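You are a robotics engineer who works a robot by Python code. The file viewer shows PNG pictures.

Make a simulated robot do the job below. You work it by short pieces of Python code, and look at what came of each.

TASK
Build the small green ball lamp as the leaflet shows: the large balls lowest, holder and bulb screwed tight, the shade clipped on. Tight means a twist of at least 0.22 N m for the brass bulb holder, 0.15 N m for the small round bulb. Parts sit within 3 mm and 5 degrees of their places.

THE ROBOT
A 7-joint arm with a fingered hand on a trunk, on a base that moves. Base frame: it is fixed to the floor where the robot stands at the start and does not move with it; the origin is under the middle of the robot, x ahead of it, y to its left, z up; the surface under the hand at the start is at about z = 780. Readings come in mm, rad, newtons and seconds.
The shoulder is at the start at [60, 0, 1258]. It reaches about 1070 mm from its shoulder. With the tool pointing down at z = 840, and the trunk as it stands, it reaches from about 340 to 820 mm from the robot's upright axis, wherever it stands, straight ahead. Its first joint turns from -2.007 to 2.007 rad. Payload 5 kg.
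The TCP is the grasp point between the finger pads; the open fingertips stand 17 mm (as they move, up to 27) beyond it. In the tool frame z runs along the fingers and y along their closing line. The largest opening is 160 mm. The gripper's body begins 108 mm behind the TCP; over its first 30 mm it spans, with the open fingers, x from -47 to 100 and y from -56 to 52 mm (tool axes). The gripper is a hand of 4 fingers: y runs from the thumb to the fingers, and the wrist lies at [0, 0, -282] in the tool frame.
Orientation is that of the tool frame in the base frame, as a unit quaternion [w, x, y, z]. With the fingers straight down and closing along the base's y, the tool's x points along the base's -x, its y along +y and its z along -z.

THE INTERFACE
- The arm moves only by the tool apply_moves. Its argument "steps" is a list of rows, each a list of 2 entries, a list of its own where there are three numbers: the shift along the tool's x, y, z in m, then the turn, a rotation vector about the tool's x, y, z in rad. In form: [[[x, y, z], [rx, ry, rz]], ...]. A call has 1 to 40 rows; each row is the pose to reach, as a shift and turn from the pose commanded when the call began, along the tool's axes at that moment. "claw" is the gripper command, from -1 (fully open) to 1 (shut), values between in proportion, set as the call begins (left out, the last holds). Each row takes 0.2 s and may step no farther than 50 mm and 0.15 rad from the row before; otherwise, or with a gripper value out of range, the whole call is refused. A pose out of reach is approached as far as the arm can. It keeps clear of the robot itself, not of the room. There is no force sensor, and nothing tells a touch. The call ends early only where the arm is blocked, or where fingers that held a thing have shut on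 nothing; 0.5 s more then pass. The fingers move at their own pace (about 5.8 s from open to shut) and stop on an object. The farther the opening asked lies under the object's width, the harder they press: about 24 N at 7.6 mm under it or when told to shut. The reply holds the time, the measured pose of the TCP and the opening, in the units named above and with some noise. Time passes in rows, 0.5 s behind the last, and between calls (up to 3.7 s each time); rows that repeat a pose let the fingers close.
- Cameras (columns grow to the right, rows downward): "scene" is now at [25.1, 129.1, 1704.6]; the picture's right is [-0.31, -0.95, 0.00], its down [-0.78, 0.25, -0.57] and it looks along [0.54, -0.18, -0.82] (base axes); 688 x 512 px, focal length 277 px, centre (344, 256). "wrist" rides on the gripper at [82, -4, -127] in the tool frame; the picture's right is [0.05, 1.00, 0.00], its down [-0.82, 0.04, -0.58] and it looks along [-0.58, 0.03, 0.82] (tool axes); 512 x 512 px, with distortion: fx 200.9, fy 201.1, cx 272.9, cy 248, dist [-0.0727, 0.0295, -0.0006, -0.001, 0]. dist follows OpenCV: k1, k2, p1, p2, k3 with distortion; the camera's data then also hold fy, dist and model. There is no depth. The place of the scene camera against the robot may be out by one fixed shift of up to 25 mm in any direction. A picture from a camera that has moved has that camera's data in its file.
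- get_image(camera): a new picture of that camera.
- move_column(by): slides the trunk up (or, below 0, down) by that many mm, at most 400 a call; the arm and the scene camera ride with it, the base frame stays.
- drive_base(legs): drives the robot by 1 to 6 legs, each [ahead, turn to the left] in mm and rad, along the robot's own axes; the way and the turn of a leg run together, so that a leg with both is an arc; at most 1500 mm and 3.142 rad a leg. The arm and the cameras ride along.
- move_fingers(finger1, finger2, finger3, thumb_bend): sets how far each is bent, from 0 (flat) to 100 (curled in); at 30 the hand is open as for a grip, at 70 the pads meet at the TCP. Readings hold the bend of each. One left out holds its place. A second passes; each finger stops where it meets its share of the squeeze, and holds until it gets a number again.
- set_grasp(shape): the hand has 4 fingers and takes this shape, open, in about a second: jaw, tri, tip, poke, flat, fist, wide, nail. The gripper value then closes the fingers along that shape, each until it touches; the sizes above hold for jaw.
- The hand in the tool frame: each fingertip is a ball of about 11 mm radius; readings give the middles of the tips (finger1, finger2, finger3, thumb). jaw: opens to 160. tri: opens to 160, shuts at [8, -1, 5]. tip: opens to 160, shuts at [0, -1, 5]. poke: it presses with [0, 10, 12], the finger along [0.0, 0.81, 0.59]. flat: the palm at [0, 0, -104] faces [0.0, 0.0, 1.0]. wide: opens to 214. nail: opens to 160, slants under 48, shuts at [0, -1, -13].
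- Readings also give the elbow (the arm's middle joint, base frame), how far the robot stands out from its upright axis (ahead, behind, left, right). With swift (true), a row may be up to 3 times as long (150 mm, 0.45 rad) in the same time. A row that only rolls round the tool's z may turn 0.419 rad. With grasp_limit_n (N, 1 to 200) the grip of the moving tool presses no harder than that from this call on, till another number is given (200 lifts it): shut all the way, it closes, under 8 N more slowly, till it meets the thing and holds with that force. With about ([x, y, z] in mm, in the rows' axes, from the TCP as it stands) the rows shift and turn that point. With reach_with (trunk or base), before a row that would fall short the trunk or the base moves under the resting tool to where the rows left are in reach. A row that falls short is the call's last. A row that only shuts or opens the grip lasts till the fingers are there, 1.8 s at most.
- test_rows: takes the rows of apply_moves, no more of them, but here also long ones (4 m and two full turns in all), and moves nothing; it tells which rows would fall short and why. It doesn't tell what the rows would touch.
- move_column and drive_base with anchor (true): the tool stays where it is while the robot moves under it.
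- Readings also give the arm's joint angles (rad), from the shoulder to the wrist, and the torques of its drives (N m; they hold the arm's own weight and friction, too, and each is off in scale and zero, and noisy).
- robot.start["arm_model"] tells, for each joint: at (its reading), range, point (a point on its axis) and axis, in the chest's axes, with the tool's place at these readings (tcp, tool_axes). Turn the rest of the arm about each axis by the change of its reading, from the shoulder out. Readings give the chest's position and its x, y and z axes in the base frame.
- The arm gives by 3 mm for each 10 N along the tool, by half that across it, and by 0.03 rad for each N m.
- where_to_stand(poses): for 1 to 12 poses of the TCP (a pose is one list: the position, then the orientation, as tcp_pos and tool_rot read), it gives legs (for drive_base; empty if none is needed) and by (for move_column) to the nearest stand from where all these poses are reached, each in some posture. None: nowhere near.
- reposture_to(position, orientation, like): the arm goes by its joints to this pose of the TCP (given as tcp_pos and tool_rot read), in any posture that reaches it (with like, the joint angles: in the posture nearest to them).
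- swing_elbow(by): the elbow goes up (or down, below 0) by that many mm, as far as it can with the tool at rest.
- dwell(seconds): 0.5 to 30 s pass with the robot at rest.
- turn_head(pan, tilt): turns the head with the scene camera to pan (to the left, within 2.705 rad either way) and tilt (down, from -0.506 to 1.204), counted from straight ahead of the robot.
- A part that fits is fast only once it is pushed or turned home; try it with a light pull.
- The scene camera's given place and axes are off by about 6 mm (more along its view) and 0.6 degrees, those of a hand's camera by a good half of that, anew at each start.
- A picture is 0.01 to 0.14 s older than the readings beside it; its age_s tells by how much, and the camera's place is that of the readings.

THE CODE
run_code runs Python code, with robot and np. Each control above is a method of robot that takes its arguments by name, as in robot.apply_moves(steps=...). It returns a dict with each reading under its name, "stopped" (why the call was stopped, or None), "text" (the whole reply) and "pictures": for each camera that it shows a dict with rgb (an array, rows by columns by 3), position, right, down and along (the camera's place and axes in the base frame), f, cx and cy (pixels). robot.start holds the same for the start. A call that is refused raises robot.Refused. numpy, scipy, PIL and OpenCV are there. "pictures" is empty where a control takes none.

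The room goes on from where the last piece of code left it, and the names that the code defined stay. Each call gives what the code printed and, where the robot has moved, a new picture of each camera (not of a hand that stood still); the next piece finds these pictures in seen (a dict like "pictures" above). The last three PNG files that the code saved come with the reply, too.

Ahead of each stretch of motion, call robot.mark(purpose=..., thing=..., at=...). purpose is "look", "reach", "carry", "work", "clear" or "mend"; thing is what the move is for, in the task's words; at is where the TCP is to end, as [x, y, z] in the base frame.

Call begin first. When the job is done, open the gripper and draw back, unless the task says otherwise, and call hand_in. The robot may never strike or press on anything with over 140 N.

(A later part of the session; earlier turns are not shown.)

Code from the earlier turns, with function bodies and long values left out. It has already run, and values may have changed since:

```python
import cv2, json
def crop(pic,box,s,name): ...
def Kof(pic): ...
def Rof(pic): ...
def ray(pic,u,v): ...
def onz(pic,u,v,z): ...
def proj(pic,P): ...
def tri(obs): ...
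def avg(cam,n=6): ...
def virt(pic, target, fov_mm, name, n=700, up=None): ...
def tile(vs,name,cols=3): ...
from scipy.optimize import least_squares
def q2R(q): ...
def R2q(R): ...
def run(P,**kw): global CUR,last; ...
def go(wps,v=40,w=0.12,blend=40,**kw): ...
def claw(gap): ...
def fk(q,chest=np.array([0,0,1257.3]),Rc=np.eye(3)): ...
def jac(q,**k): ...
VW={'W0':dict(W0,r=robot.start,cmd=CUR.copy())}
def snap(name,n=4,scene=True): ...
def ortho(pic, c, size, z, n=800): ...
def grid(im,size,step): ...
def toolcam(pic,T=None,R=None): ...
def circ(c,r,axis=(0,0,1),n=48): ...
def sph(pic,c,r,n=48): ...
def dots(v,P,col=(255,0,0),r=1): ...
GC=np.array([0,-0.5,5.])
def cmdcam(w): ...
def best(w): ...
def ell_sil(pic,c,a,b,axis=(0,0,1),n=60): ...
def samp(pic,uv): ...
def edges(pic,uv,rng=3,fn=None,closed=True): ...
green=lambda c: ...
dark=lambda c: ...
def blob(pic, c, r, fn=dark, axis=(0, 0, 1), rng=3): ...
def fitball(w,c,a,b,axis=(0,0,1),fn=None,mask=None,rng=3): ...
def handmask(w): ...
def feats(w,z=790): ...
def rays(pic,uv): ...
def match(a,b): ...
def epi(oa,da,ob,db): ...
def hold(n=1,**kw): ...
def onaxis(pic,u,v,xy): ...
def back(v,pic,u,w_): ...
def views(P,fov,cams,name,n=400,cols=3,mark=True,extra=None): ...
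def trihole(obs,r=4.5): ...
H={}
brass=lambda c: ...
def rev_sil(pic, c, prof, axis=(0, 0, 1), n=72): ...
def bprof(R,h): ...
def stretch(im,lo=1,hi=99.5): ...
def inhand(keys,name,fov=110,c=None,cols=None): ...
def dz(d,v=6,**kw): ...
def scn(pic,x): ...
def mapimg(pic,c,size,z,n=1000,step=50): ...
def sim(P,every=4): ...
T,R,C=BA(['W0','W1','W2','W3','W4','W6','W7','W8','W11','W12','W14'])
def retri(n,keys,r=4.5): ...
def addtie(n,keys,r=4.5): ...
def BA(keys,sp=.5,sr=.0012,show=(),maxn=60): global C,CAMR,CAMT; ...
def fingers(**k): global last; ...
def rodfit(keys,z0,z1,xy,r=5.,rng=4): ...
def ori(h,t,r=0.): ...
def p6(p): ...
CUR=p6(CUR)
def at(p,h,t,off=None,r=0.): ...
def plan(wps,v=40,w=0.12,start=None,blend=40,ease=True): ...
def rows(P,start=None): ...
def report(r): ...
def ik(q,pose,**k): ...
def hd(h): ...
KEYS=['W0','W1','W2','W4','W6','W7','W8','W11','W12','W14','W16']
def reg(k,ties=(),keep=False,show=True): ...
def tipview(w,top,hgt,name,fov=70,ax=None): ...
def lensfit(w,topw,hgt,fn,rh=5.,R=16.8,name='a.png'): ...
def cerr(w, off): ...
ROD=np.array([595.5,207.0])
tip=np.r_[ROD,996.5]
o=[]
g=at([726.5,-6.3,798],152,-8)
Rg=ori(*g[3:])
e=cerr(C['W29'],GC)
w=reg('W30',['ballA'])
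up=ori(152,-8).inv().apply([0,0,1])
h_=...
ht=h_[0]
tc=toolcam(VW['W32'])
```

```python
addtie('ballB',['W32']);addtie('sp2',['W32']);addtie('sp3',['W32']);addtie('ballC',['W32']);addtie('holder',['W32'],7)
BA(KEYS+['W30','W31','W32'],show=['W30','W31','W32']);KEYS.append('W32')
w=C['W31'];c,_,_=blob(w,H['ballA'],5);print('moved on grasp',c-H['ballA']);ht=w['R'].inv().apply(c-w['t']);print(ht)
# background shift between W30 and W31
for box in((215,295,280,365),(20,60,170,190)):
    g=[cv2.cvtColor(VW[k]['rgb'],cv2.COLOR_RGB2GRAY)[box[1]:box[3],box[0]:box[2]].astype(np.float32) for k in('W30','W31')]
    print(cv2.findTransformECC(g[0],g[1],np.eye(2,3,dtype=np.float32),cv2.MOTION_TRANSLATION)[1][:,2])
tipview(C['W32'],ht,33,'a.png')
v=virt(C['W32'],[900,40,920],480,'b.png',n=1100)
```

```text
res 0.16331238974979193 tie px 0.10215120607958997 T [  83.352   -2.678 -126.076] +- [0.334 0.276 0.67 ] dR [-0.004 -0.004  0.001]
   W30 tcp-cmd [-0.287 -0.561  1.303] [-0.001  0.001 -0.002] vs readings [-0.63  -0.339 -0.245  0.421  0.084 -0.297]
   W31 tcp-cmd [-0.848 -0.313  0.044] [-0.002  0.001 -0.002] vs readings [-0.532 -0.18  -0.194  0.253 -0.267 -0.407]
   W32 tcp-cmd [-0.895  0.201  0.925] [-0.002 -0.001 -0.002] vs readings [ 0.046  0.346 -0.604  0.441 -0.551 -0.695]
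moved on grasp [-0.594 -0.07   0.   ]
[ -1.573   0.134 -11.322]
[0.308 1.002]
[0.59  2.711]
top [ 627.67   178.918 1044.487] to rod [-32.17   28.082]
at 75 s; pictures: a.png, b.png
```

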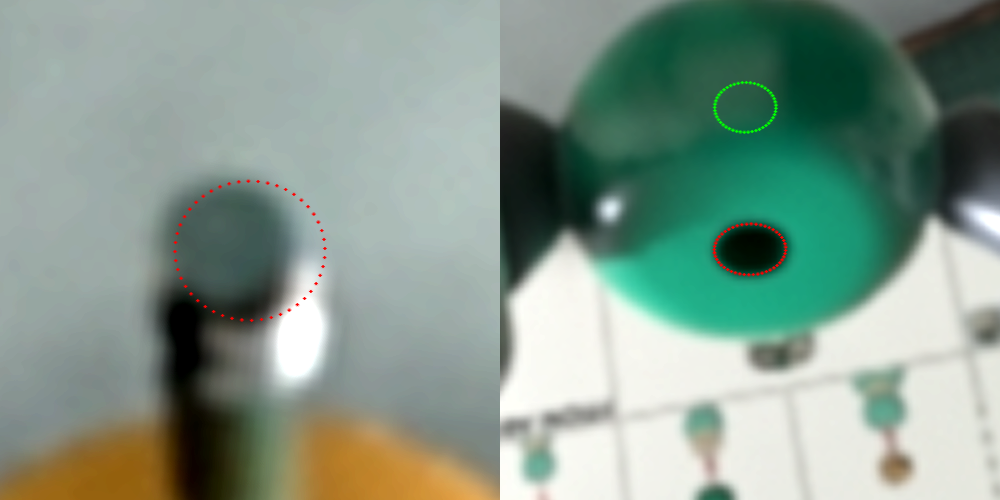

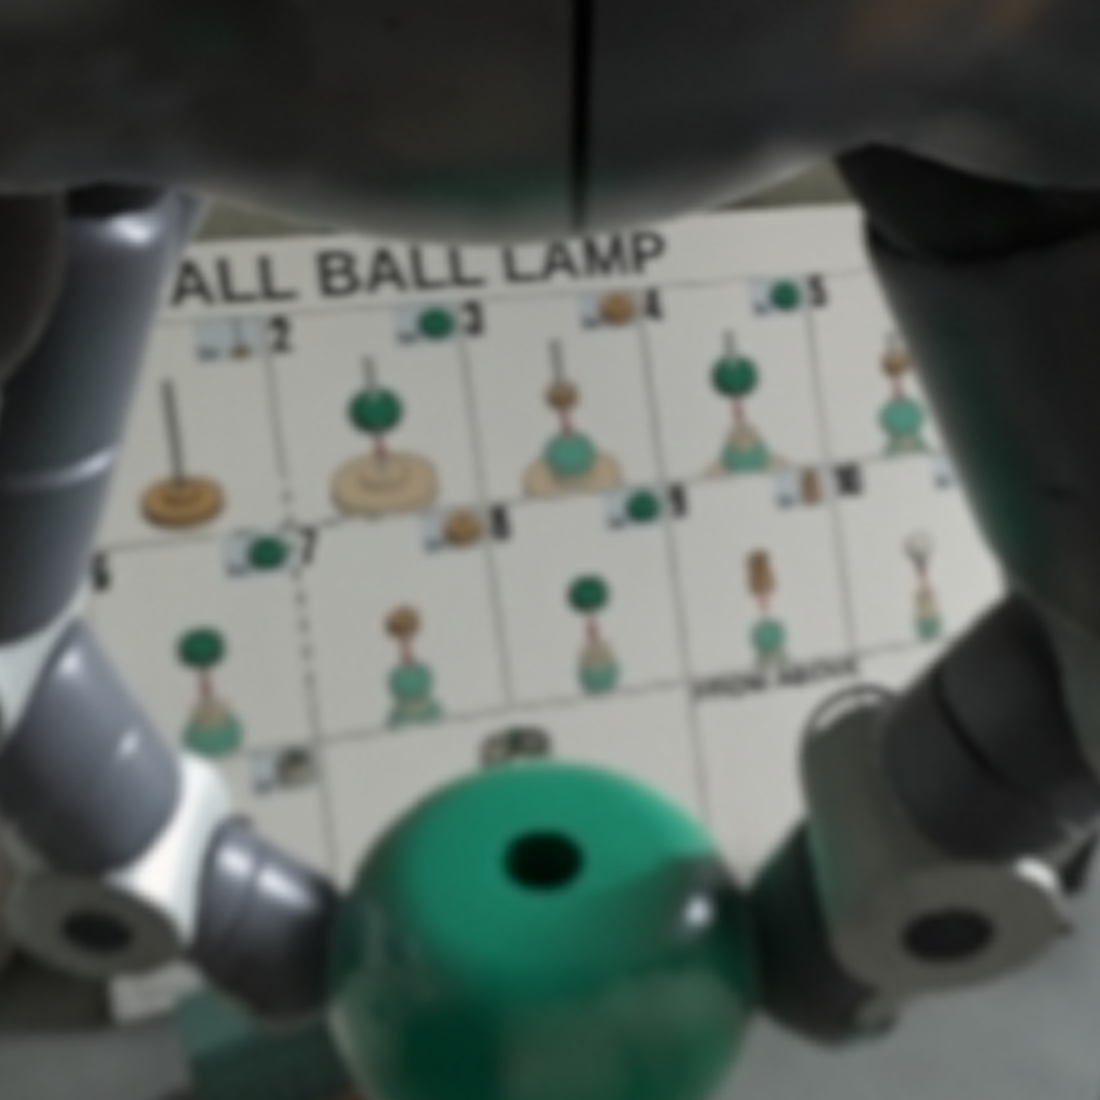

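```python
w=C['W32'];v=virt(w,tip,30,None,n=500);t2=onz(v,236,244,996.5);print(t2)
ht=np.array([-1.7,0.4,-11.2]);bt=ht-33*up;e=cerr(w,bt);print(e)
A=at(np.r_[t2[:2],1004]-e,152,-8,bt);B=A.copy();B[2]-=17
run(np.vstack([plan([A],v=14),plan([B],v=4,start=A)]));snap('W33')
inhand(['W32','W33'],'c.png',110)
```

```text
[596.108 207.698 996.5  ]
[-0.868  0.155  0.925]
# 31 t 77.9 stop None cmd [ 596.678  207.249 1007.748  152.      -8.       0.   ] err [-0.478  1.451  0.252] rot [-0.004  0.002 -0.002] gap 51.2
   q [-0.693, 0.646, -0.346, 1.784, -0.045, 0.77, -0.977] tq [-1.6, -19.34, -3.98, -8.24, -0.15, -0.27, 0.09] 
   tips [[30.0, 93.6, 3.7], [0.4, 35.7, 5.4], [-29.9, 96.8, 3.9], [0.2, -38.0, 4.0]]
  snap W33 cam in tool [  81.223   -4.763 -126.786] [-0.495 -0.465  1.468]
at 78 s; pictures: scene, wrist, c.png
```

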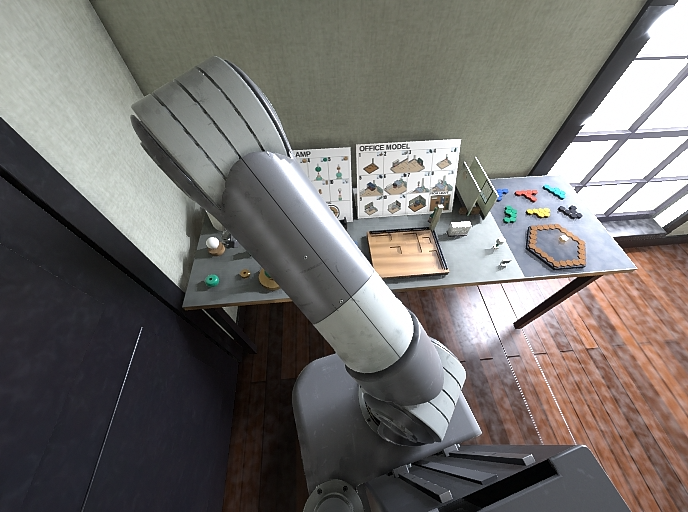

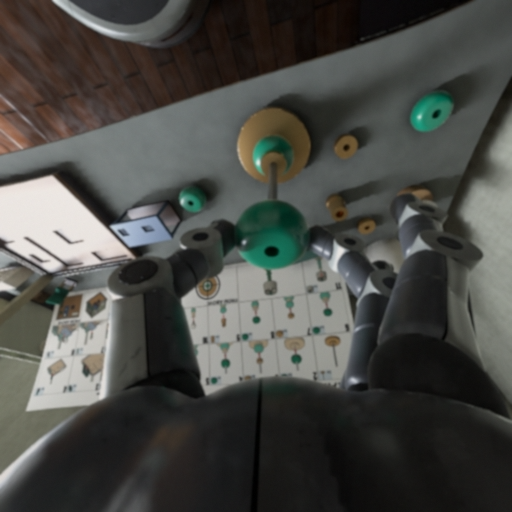

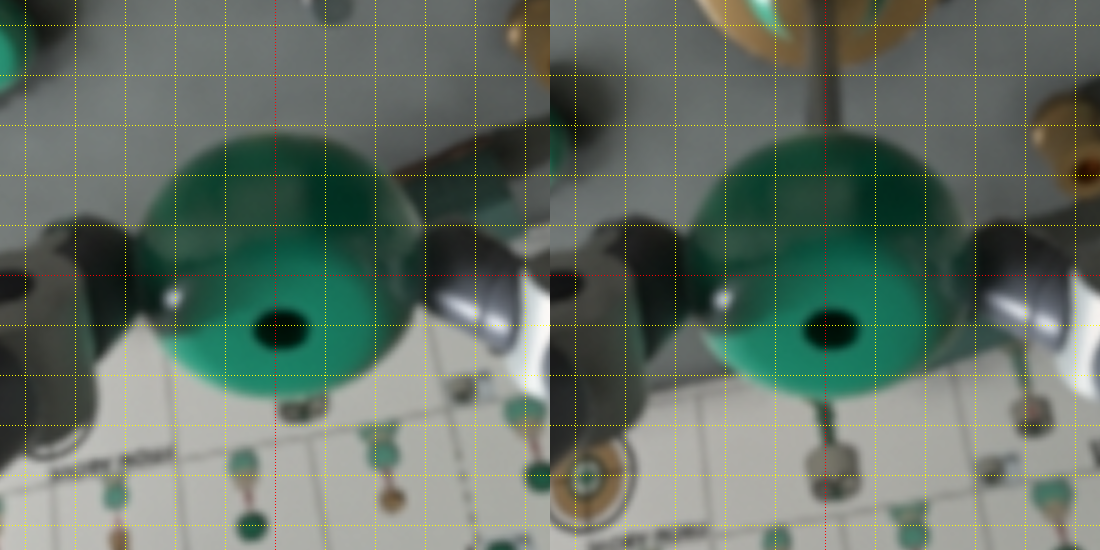

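```python
A=CUR.copy();A[2]-=28;B=CUR.copy();B[2]=895.5
run(np.vstack([plan([A],v=8,ease=False),plan([B],v=18,start=A)]));snap('W34',scene=False)
robot.mark(purpose='clear',thing='second large green ball',at=[600,215,1030])
hold(1,claw=claw(68));snap('W35',scene=False)
inhand(['W34','W35'],'c.png',130)
```

```text
# 32 t 80.5 stop None cmd [596.678 207.249 895.5   152.     -8.      0.   ] err [-0.278  0.951 -0.5  ] rot [-0.004  0.002 -0.002] gap 51.2
   q [-0.632, 0.853, -0.265, 1.763, 0.049, 0.545, -0.923] tq [-0.22, -20.65, -4.51, -7.01, 0.08, -0.29, 0.08] 
   tips [[30.0, 93.6, 3.7], [0.4, 35.7, 5.4], [-29.9, 96.8, 3.9], [0.2, -38.0, 4.0]]
  snap W34 cam in tool [  82.301   -3.95  -127.951] [-0.493 -0.464  1.468]
# 33 t 82.0 stop None cmd [596.678 207.249 895.5   152.     -8.      0.   ] err [ 0.122  0.351 -0.4  ] rot [-0.004  0.002 -0.002] gap 67.7
   q [-0.632, 0.85, -0.265, 1.765, 0.049, 0.545, -0.923] tq [-1.32, -20.05, -3.46, -6.78, -0.03, -0.26, -0.03] 
   tips [[30.0, 123.5, -14.0], [0.8, 43.4, 5.8], [-30.6, 123.4, -12.9], [0.3, -46.5, 3.5]]
  snap W35 cam in tool [  83.588   -3.85  -128.132] [-0.493 -0.464  1.467]
at 82 s; pictures: scene, wrist, c.png
```

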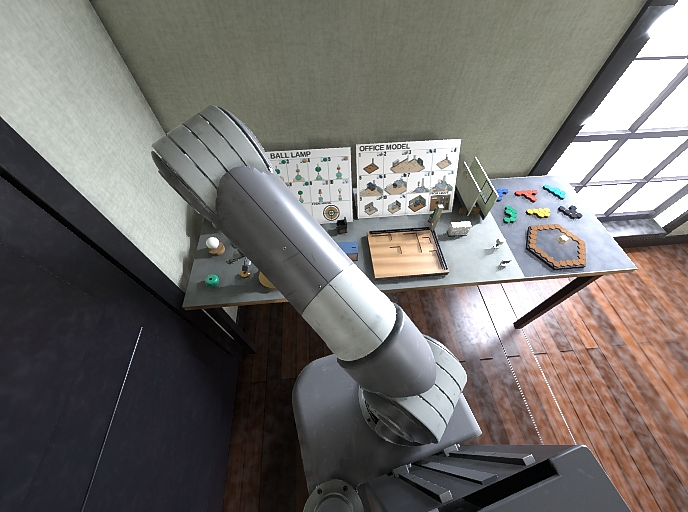

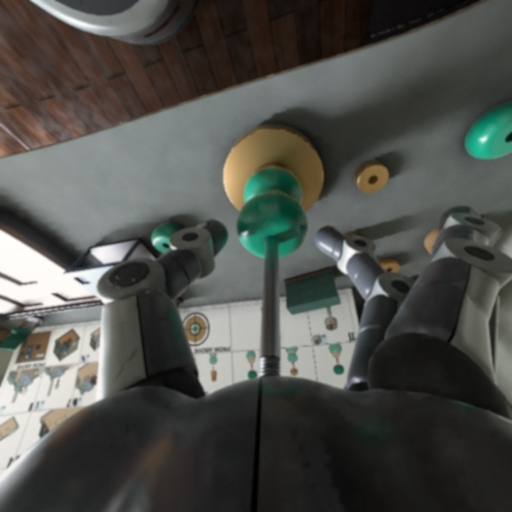

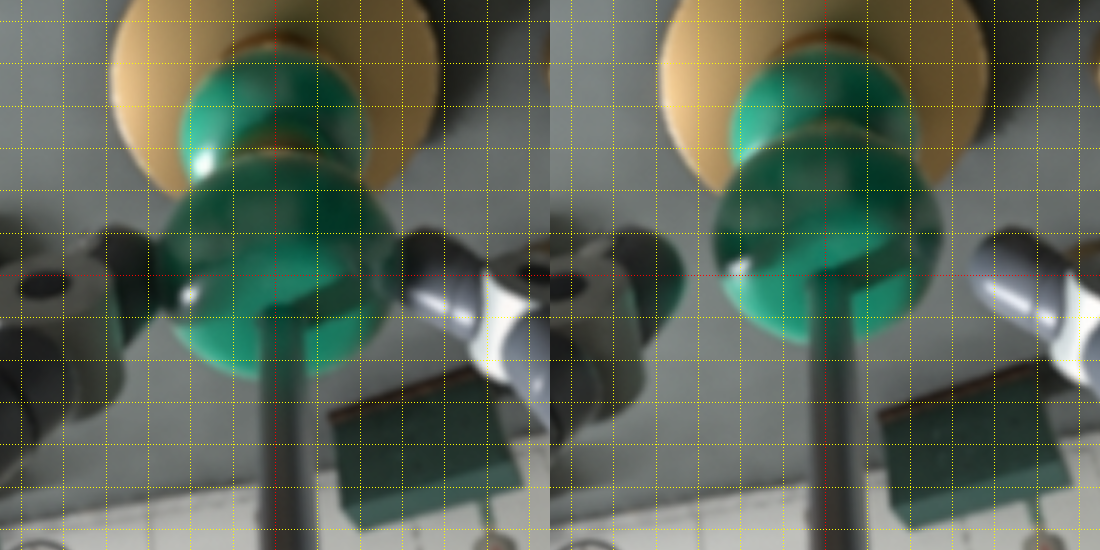

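```python
def onplane(pic,u,v,p0,n):
    o,d=ray(pic,u,v);return o+d*((np.array(p0)-o)@n)/(d@n)
tc=toolcam(VW['W35'])
for uv in((126,275),(138,272),(131,272)): print('thumb knuckle',onplane(tc,*uv,[14,0,0],np.array([1.,0,0])))
print('f1 knuckle',onplane(tc,476,253,[42,0,0],np.array([1.,0,0])))
b=CUR.copy();b[2]=1040
g=at([643,312,850],138,0,[0,0,5]);m=g.copy();m[2]=1040;m[3:5]=[142,-2]
P=plan([b,m,g],v=40,blend=30);sim(P)
robot.mark(purpose='reach',thing='second brass spacer',at=[641,311,799])
i=np.argmax(P[:,2]>960)+1
print(P[:10])
```

```text
thumb knuckle [ 14.    -71.08  -56.621]
thumb knuckle [ 14.    -66.46  -54.133]
thumb knuckle [ 14.    -69.885 -54.372]
f1 knuckle [ 42.     79.343 -65.663]
[596.678 207.249 908.268 152.     -8.      0.   ] [-0.634  0.826 -0.272  1.769  0.039  0.566 -0.93 ] 0.0
[ 604.817  225.655 1039.015  150.243   -6.946    0.   ] [-0.698  0.63  -0.342  1.704 -0.09   0.895 -0.964] 0.0
[643.    312.    969.913 140.485  -1.242   0.   ] [-0.686  0.924 -0.3    1.346 -0.006  1.058 -0.837] 0.0
[643. 312. 855. 138.   0.   0.] [-0.646  1.124 -0.256  1.281  0.093  0.906 -0.784] 0.0
[[ 596.678  207.249  908.268  152.      -8.       0.   ]
 [ 596.678  207.249  933.804  152.      -8.       0.   ]
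 [ 596.678  207.249  972.109  152.      -8.       0.   ]
 [ 596.686  207.267 1010.412  151.998   -7.999    0.   ]
 [ 604.817  225.655 1039.015  150.243   -6.946    0.   ]
 [ 620.283  260.628 1040.     146.904   -4.942    0.   ]
 [ 635.713  295.522 1038.401  143.539   -2.927    0.   ]
 [ 643.     312.    1008.217  141.313   -1.656    0.   ]
 [ 643.     312.     969.913  140.485   -1.242    0.   ]
 [ 643.     312.     931.609  139.656   -0.828    0.   ]]
at 82 s; pictures: none, as the robot has not moved
```

```python
b=CUR.copy();b[2]=1040
g=at([641.5,311,840],122,0,[0,0,5]);m=g.copy();m[2]=1040;m[3:5]=[126,-1]
run(plan([b,m,g],v=40,blend=30),claw=claw(56));snap('W36')
w=reg('W36',['sp2','holder'],keep=True);print(H['sp2'],H['holder'],cerr(w,[0,0,5]))
crop(w,(0,0,512,512),2,'a.png')
```

```text
# 34 t 85.3 stop None cmd [641.5 311.  845.  122.    0.    0. ] err [-0.2  2.4  0.4] rot [-0.002 -0.003  0.002] gap 55.2
   q [-0.691, 1.15, -0.326, 1.281, 0.187, 0.906, -0.559] tq [-0.91, -24.18, -4.02, -7.39, 0.16, 0.0, -0.01] 
   tips [[29.8, 122.8, -13.4], [-0.8, 37.7, 6.4], [-30.6, 123.4, -12.9], [-0.4, -40.0, 4.4]]
  snap W36 cam in tool [  82.003   -5.287 -126.698] [-0.491 -0.466  1.465]
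res 0.16139441998638718 tie px 0.10169694210194413 T [  83.163   -2.483 -125.963] +- [0.355 0.293 0.645] dR [-0.004 -0.004  0.   ]
   W36 tcp-cmd [-0.533  1.708  0.273] [-0.003 -0.002  0.001] vs readings [ 0.26  -0.084 -0.128 -0.035  0.33  -1.114]
[640.677 311.032 794.635] [735.194 271.444 825.043] [-0.521  1.695  0.273]
at 85 s; pictures: scene, wrist, a.png
```

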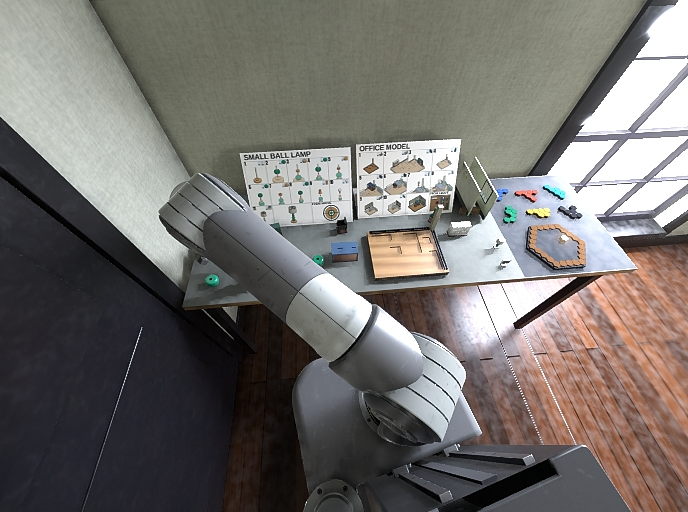

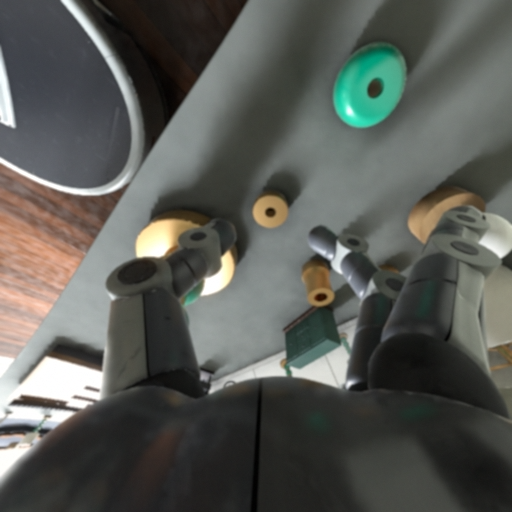

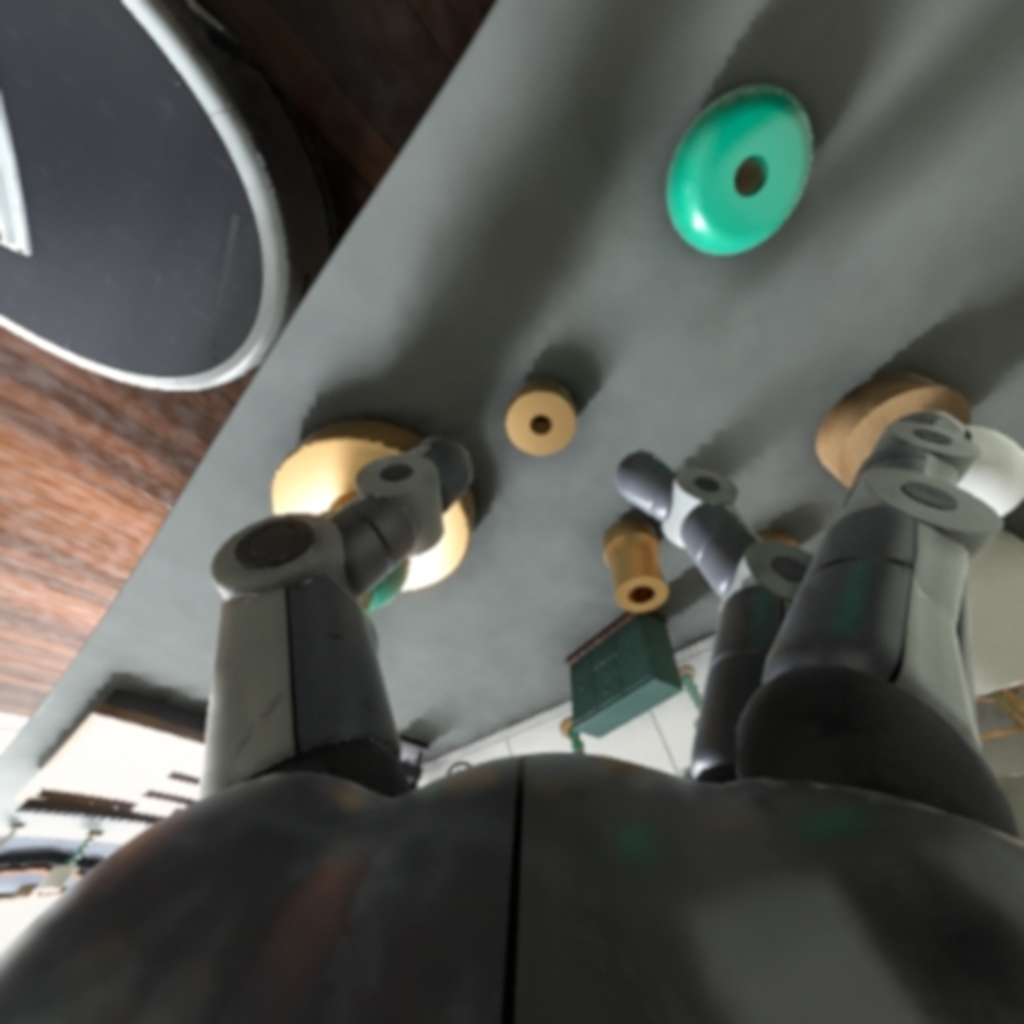

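```python
e=cerr(C['W36'],[0,0,5])
go([at(np.array([640.7,311.0,797.2])-e,122,0,[0,0,0])],v=12);snap('W37',scene=False)
w=best(VW['W37']);print(w['t'],blob(w,H['sp2'],5))
```

```text
# 35 t 86.8 stop None cmd [641.221 309.305 796.927 122.      0.      0.   ] err [-0.021  0.495  1.273] rot [-0.002 -0.003  0.002] gap 55.3
   q [-0.672, 1.239, -0.302, 1.234, 0.208, 0.85, -0.545] tq [-0.44, -22.12, -4.09, -7.66, 0.11, -0.07, 0.12] 
   tips [[29.8, 122.8, -13.4], [-0.8, 37.7, 6.4], [-30.6, 123.4, -12.9], [1.0, -40.8, 3.8]]
  snap W37 cam in tool [  81.508   -2.996 -127.492] [-0.49  -0.468  1.464]
[641.199 309.933 798.346] (array([641.316, 311.014, 794.635]), np.float64(4.987339749882333), np.float64(0.01970796025149437))
at 87 s; pictures: scene, wrist
```

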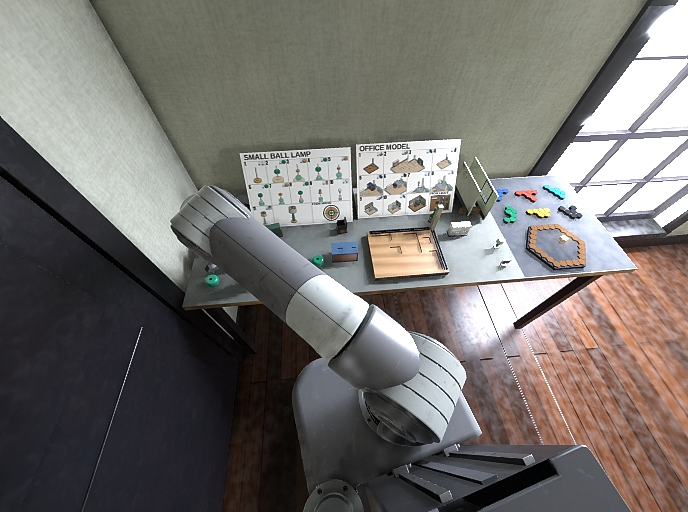

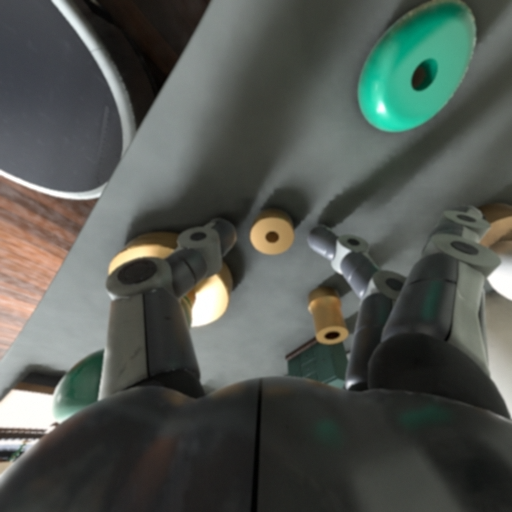

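```python
b=CUR.copy();b[2]+=1.1;b[:2]+=[0,.6]
run(np.array([b]*6),claw=claw(24),grasp_limit_n=8);snap('W38',scene=False)
inhand(['W37','W38'],'c.png',90)
```

```text
# 36 t 88.4 stop None cmd [641.221 309.905 798.027 122.      0.      0.   ] err [-0.121  0.095  0.073] rot [-0.002 -0.003  0.002] gap 31.6
   q [-0.672, 1.239, -0.302, 1.232, 0.208, 0.852, -0.545] tq [-1.16, -23.74, -3.65, -7.25, 0.06, 0.0, 0.1] 
   tips [[29.9, 104.4, 0.0], [-0.1, 25.1, 6.0], [-30.6, 104.4, 1.4], [-1.0, -28.3, 3.6]]
  snap W38 cam in tool [  81.402   -2.827 -127.491] [-0.489 -0.469  1.464]
at 88 s; pictures: scene, wrist, c.png
```

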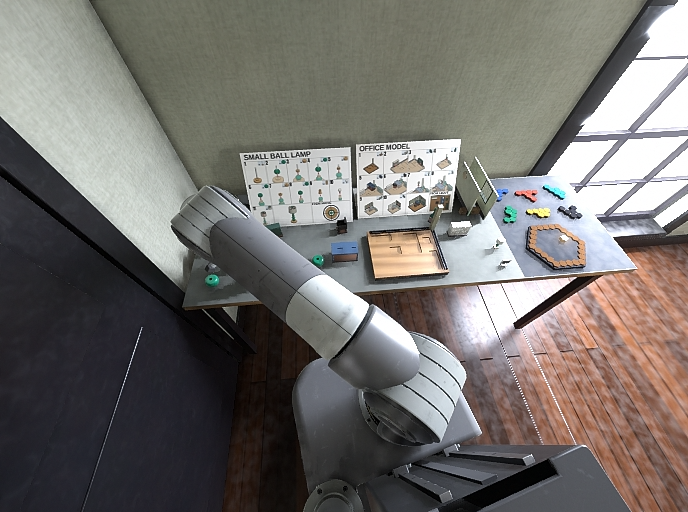

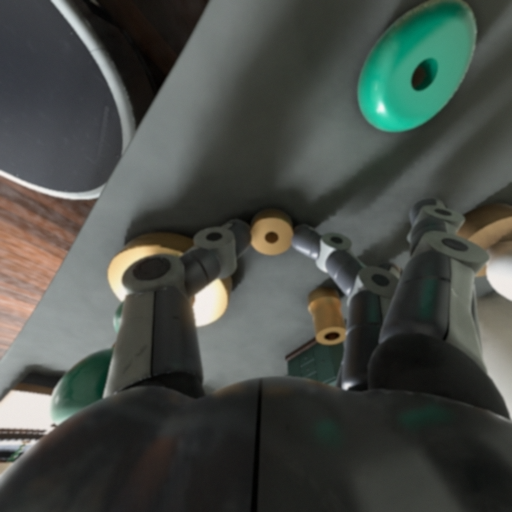

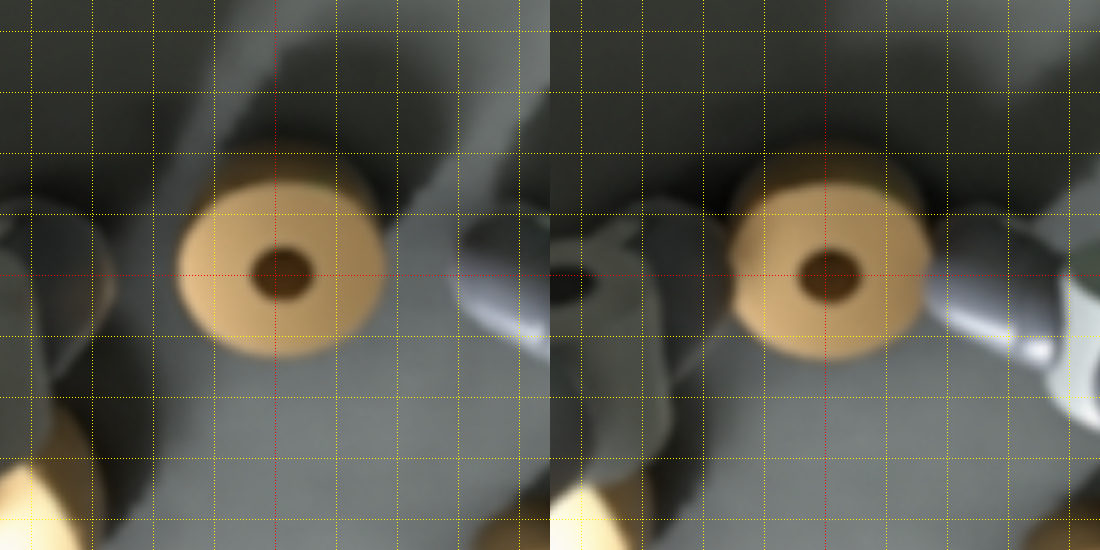

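```python
addtie('sp2',['W37']);addtie('holder',['W37','W38'],7);BA(KEYS+['W37','W38'],show=['W37','W38'])
w=C['W38'];c,_,_=blob(w,H['sp2'],5);st=w['R'].inv().apply(c-w['t']);print('top in tool',st,c-H['sp2'])
ROD=np.array([596.0,207.6]);tip=np.r_[ROD,996.5];up0=np.array([0,0,-1.])
robot.mark(purpose='carry',thing='second brass spacer',at=[596,207,915])
b=CUR.copy();b[2]=1052
go([b,at(np.r_[ROD,1048],122,0,st)],v=35,blend=35);snap('W39')
for k in('W38','W39'):
    tc=toolcam(VW[k]);print(k,blob(tc,st,5,dark,up0),blob(tc,st,16.8,lambda c:c[...,0],up0))
w=reg('W39',['holder','sp3']);tipview(w,st,16,'a.png',70)
```

```text
res 0.1441010265056989 tie px 0.10775888321523792 T [  83.141   -2.473 -125.85 ] +- [0.345 0.292 0.623] dR [-0.004 -0.005  0.001]
   W37 tcp-cmd [-0.306  0.522  1.588] [-0.003 -0.002  0.003] vs readings [-0.568 -0.212  0.337  0.079  0.129 -0.69 ]
   W38 tcp-cmd [-0.138  0.261  0.032] [-0.002 -0.002  0.002] vs readings [-0.453 -0.257 -0.646  0.28   0.272 -0.619]
top in tool [0.714 0.266 3.401] [ 0.111 -0.23   0.   ]
# 37 t 91.5 stop None cmd [ 596.153  206.853 1051.401  122.       0.       0.   ] err [-0.653  0.047  0.599] rot [ 0.001 -0.003  0.002] gap 31.0
   q [-0.695, 0.63, -0.436, 1.686, 0.042, 1.047, -0.712] tq [-1.26, -18.06, -4.32, -8.76, -0.06, 0.11, 0.12] 
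   tips [[29.8, 95.0, 4.9], [-0.1, 25.1, 6.0], [-30.6, 104.4, 1.4], [-1.0, -28.3, 3.6]]
  snap W39 cam in tool [  82.641   -3.588 -125.975] [-0.491 -0.466  1.465]
W38 (array([0.707, 0.259, 3.401]), np.float64(5.0156097376890045), np.float64(0.008418138449989234)) (array([0.867, 0.179, 3.401]), np.float64(16.82598279373712), np.float64(0.1742618995810934))
W39 (array([0.778, 0.337, 3.401]), np.float64(5.041202452636301), np.float64(0.09236384645650181)) (array([0.86 , 0.117, 3.401]), np.float64(16.745399783485173), np.float64(0.20756736574942672))
res 0.14820106772731606 tie px 0.0994149468586614 T [  83.278   -2.567 -126.113] +- [0.341 0.29  0.616] dR [-0.004 -0.004  0.001]
   W39 tcp-cmd [-0.928  0.63   0.236] [ 0.    -0.003  0.002] vs readings [ 0.019  0.656  0.266  0.163 -0.8    0.134]
top [ 595.082  208.231 1048.236] to rod [ 0.918 -0.631]
at 91 s; pictures: scene, wrist, a.png
```

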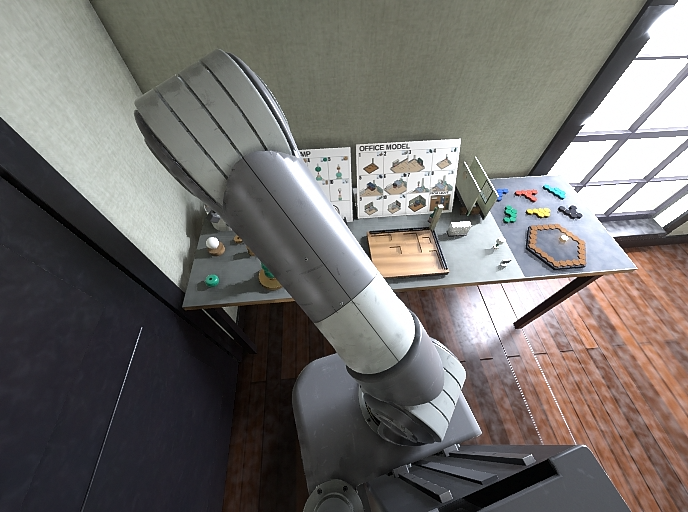

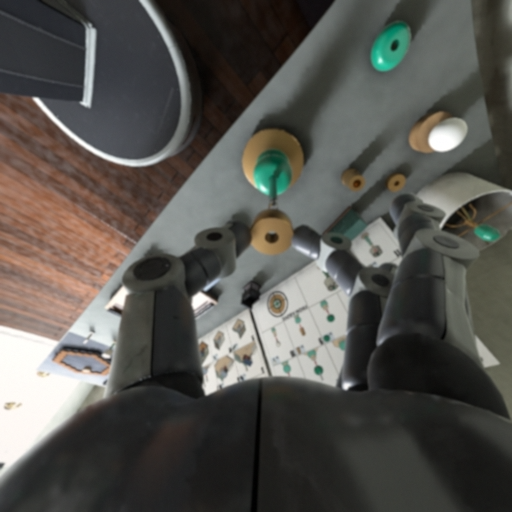

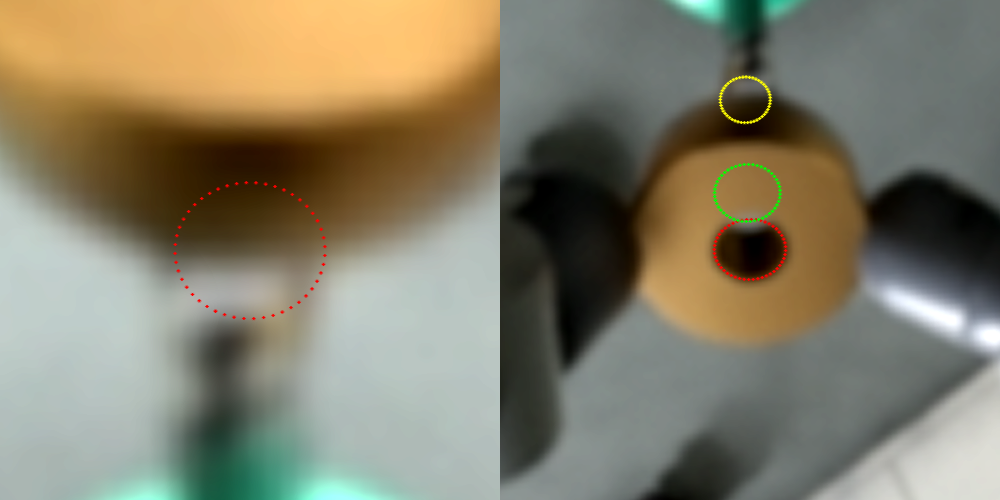

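```python
def basefit(w,xy,R=54.,h=26.):
    x=np.array(xy,float)
    for it in range(3):
        P,uv,N=rev_sil(w,[x[0],x[1],779],bprof(R,h));E,N,g=edges(w,uv,2.5,brass)
        co=samp(w,E+2.5*N);ci=samp(w,E-2.5*N);ok=(g>5)&(brass(ci)>20)&(abs(green(co))<12)
        s=least_squares(lambda x:np.sum((rev_sil(w,[x[0],x[1],779],bprof(x[2],h))[1]-E)*N,1)[ok],np.r_[x[:2],R],loss='cauchy',f_scale=.3,diff_step=1e-4);x=s.x
    return x,int(ok.sum()),np.median(abs(s.fun))
for k in('W6','W14','W32','W39'): print(k,basefit(C[k],ROD))
w=C['W39'];v=virt(w,tip,30,None,n=500);t2=onz(v,239,250,996.5);print(t2)
bt=st+[0,0,16];e=cerr(w,bt)
A=at(np.r_[t2[:2],1002]-e,122,0,bt);B=A.copy();B[2]-=13
run(np.vstack([plan([A],v=14),plan([B],v=4,start=A)]));snap('W40',scene=False)
inhand(['W39','W40'],'c.png',70)
```

```text
W6 (array([596.268, 207.81 ,  53.801]), 64, np.float64(0.15174583751423104))
W14 (array([596.039, 206.557,  53.275]), 56, np.float64(0.3753579065894416))
W32 (array([596.211, 208.11 ,  54.81 ]), 69, np.float64(0.20202933071182702))
W39 (array([596.655, 207.773,  54.627]), 56, np.float64(0.22141902597424537))
[596.543 207.975 996.5  ]
# 38 t 94.0 stop None cmd [ 597.559  206.594 1008.165  122.       0.       0.   ] err [1.641 1.606 1.035] rot [-0.002 -0.003  0.002] gap 31.0
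   q [-0.67, 0.7, -0.403, 1.691, 0.094, 0.958, -0.705] tq [-0.92, -19.4, -4.12, -8.31, 0.22, 0.05, -0.07] 
   tips [[29.8, 95.0, 4.9], [-0.1, 25.1, 6.0], [-30.6, 104.4, 1.4], [-1.0, -28.3, 3.6]]
  snap W40 cam in tool [  81.669   -5.502 -125.098] [-0.49  -0.465  1.465]
at 94 s; pictures: scene, wrist, c.png
```

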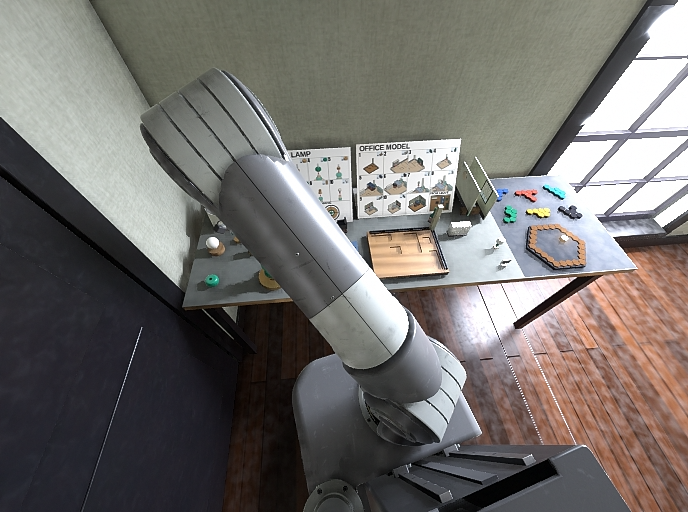

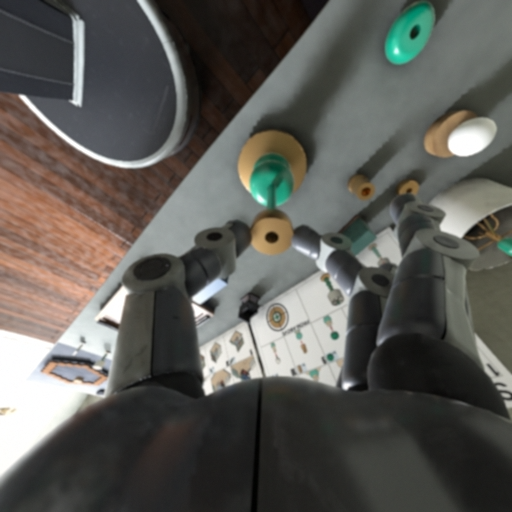

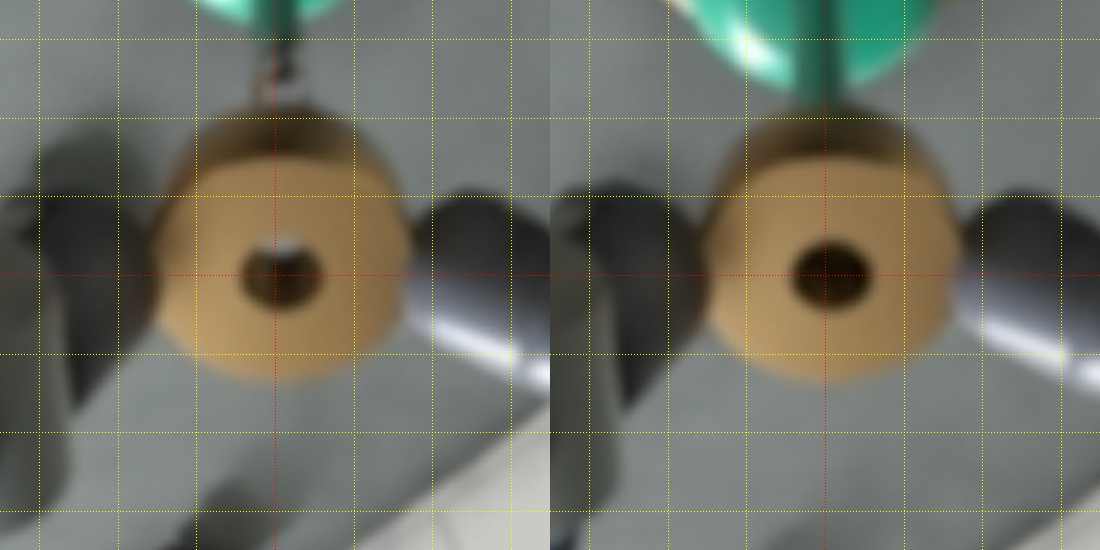

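```python
A=CUR.copy();A[2]-=14;A[:3]+=-0.7*hd(32);B=A.copy();B[2]=914
run(np.vstack([plan([A],v=7,ease=False),plan([B],v=18,start=A)]));snap('W41',scene=False)
robot.mark(purpose='clear',thing='second brass spacer',at=[620,160,950])
hold(1,claw=claw(50));snap('W42',scene=False)
inhand(['W41','W42'],'c.png',110)
```

```text
# 39 t 96.4 stop None cmd [596.966 206.223 914.    122.      0.      0.   ] err [ 0.034 -0.023  0.2  ] rot [-0.002 -0.003  0.002] gap 31.0
   q [-0.627, 0.859, -0.346, 1.686, 0.22, 0.778, -0.707] tq [-0.11, -21.16, -3.16, -7.93, 0.23, -0.11, 0.06] 
   tips [[29.8, 95.0, 4.9], [-0.1, 25.1, 6.0], [-30.6, 104.4, 1.4], [-0.6, -26.8, 4.3]]
  snap W41 cam in tool [  81.73    -2.974 -127.793] [-0.489 -0.467  1.464]
# 40 t 97.9 stop None cmd [596.966 206.223 914.    122.      0.      0.   ] err [0.234 0.177 0.1  ] rot [-0.002 -0.003  0.002] gap 50.5
   q [-0.627, 0.859, -0.346, 1.686, 0.22, 0.778, -0.707] tq [-1.67, -20.59, -3.84, -7.13, -0.02, 0.0, 0.09] 
   tips [[29.5, 121.8, -11.1], [0.2, 34.2, 5.8], [-30.0, 124.6, -13.4], [-0.1, -36.4, 4.4]]
  snap W42 cam in tool [  81.73    -2.974 -127.793] [-0.489 -0.467  1.464]
at 98 s; pictures: scene, wrist, c.png
```

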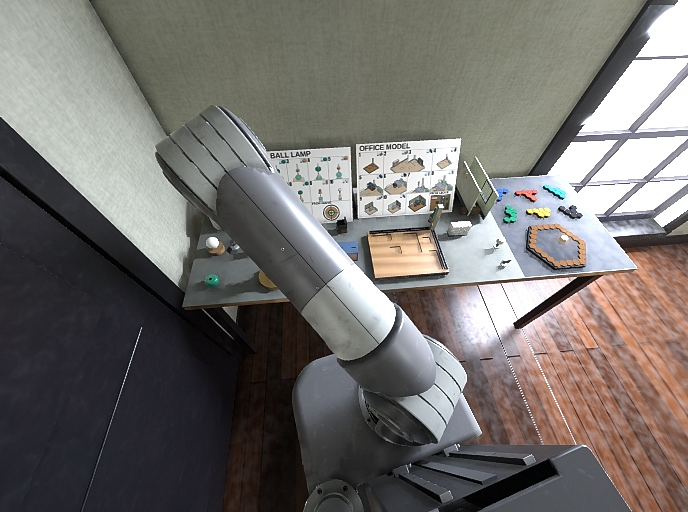

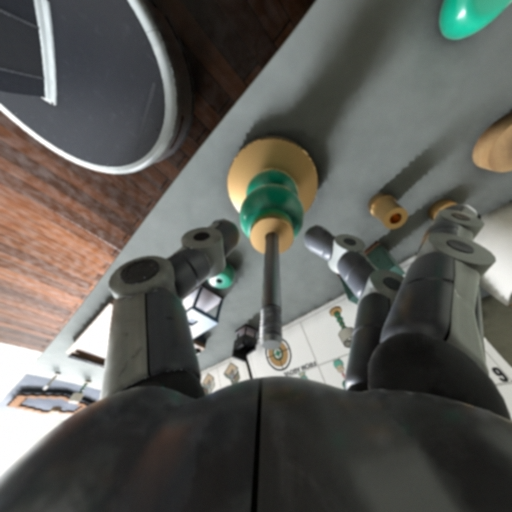

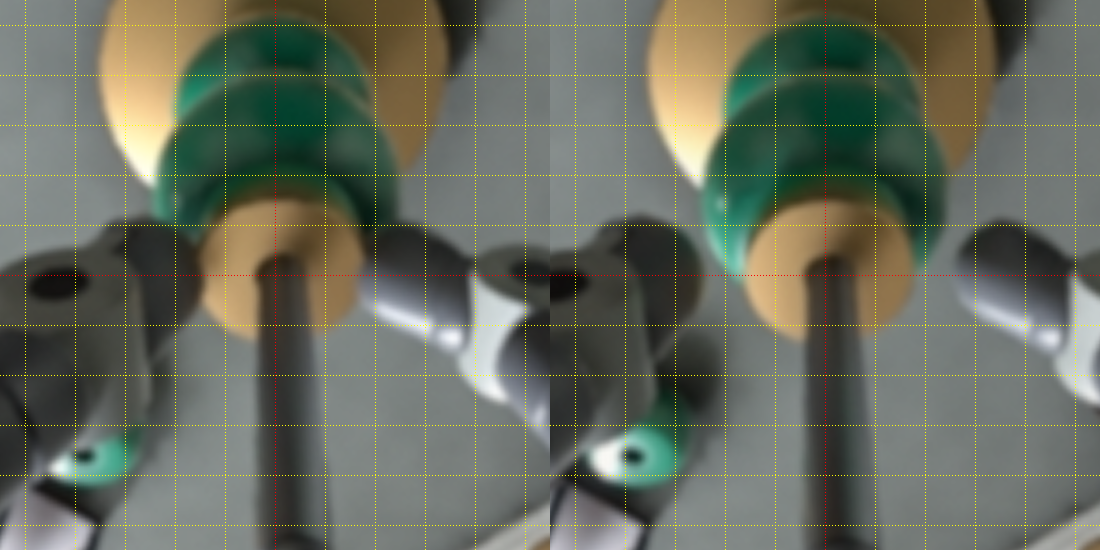

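```python
b=CUR.copy();b[:3]+=-90*hd(122)+[0,0,15]
robot.mark(purpose='reach',thing='first small green ball',at=[612,34,799])
go([b,at([612,36,845],122,0,[0,0,5])],v=35,claw=claw(66));snap('W43',scene=False)
w=reg('W43',['ballB']);print(H['ballB'],cerr(w,[0,0,5]))
```

```text
# 41 t 99.9 stop None cmd [612.  36. 850. 122.   0.   0.] err [ 0.6  0.1 -1.1] rot [ 0.001 -0.003  0.002] gap 65.0
   q [-0.279, 0.948, -0.272, 1.728, 0.291, 0.611, -0.995] tq [-0.95, -20.01, -3.2, -5.99, 0.03, -0.06, 0.14] 
   tips [[29.3, 125.0, -15.5], [-0.1, 43.7, 6.7], [-29.2, 124.2, -15.6], [0.5, -44.9, 3.7]]
  snap W43 cam in tool [  82.768   -3.977 -127.276] [-0.49  -0.466  1.466]
res 0.15001253247583635 tie px 0.1029390214671849 T [  82.961   -2.476 -125.609] +- [0.325 0.29  0.613] dR [-0.004 -0.004  0.   ]
   W43 tcp-cmd [-0.25   0.169 -1.036] [ 0.    -0.001  0.002] vs readings [-0.795 -1.111  0.008  0.081  0.415 -0.517]
[612.09   34.458 806.355] [-0.245  0.17  -1.036]
at 100 s; pictures: scene, wrist
```

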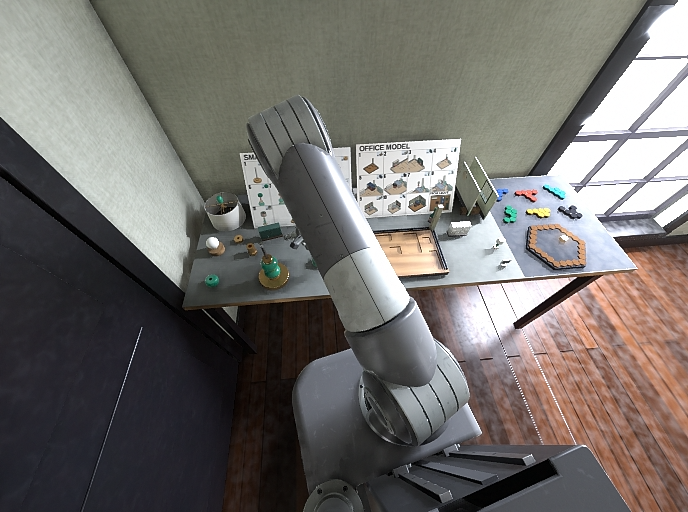

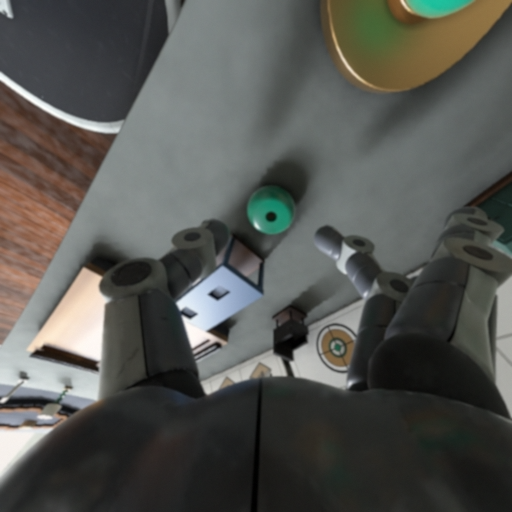

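```python
go([at([612.3,34.2,800.3],122,0,[0,0,0])],v=16)
hold(1,claw=claw(35),grasp_limit_n=10);snap('W44',scene=False)
BA(KEYS+['W43','W44'],show=['W44'])
w=C['W44'];c,_,_=blob(w,H['ballB'],5);ht=w['R'].inv().apply(c-w['t']);print('top in tool',ht,c-H['ballB'])
inhand(['W44'],'c.png',90)
```

```text
# 42 t 101.5 stop None cmd [612.3  34.2 800.3 122.    0.    0. ] err [-1.  -0.1  0.2] rot [-0.001 -0.002  0.002] gap 65.0
   q [-0.246, 1.049, -0.234, 1.679, 0.321, 0.539, -0.988] tq [-0.16, -20.14, -3.48, -6.12, 0.17, -0.03, 0.03] 
   tips [[29.3, 125.0, -15.5], [-0.1, 43.7, 6.7], [-29.2, 124.2, -15.6], [0.5, -44.9, 3.7]]
# 43 t 102.8 stop None cmd [612.3  34.2 800.3 122.    0.    0. ] err [-0.2 -1.  -1.1] rot [-0.002 -0.003  0.002] gap 41.2
   q [-0.246, 1.051, -0.234, 1.679, 0.321, 0.539, -0.986] tq [-1.2, -21.06, -3.4, -6.02, 0.15, -0.01, 0.1] 
   tips [[31.2, 109.8, -2.7], [0.1, 30.2, 6.0], [-29.1, 108.9, -3.0], [0.6, -32.8, 3.7]]
  snap W44 cam in tool [  83.      -3.119 -128.398] [-0.489 -0.464  1.465]
res 0.15085701736722662 tie px 0.10097844773834566 T [  82.954   -2.476 -125.606] +- [0.319 0.289 0.604] dR [-0.004 -0.004  0.   ]
   W44 tcp-cmd [-0.123 -0.027 -0.609] [-0.001 -0.002  0.003] vs readings [ 0.229  0.084 -0.083  0.299 -0.083  0.022]
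top in tool [-0.263  0.296 -6.649] [ 0.461 -0.342  0.   ]
at 103 s; pictures: scene, wrist, c.png
```

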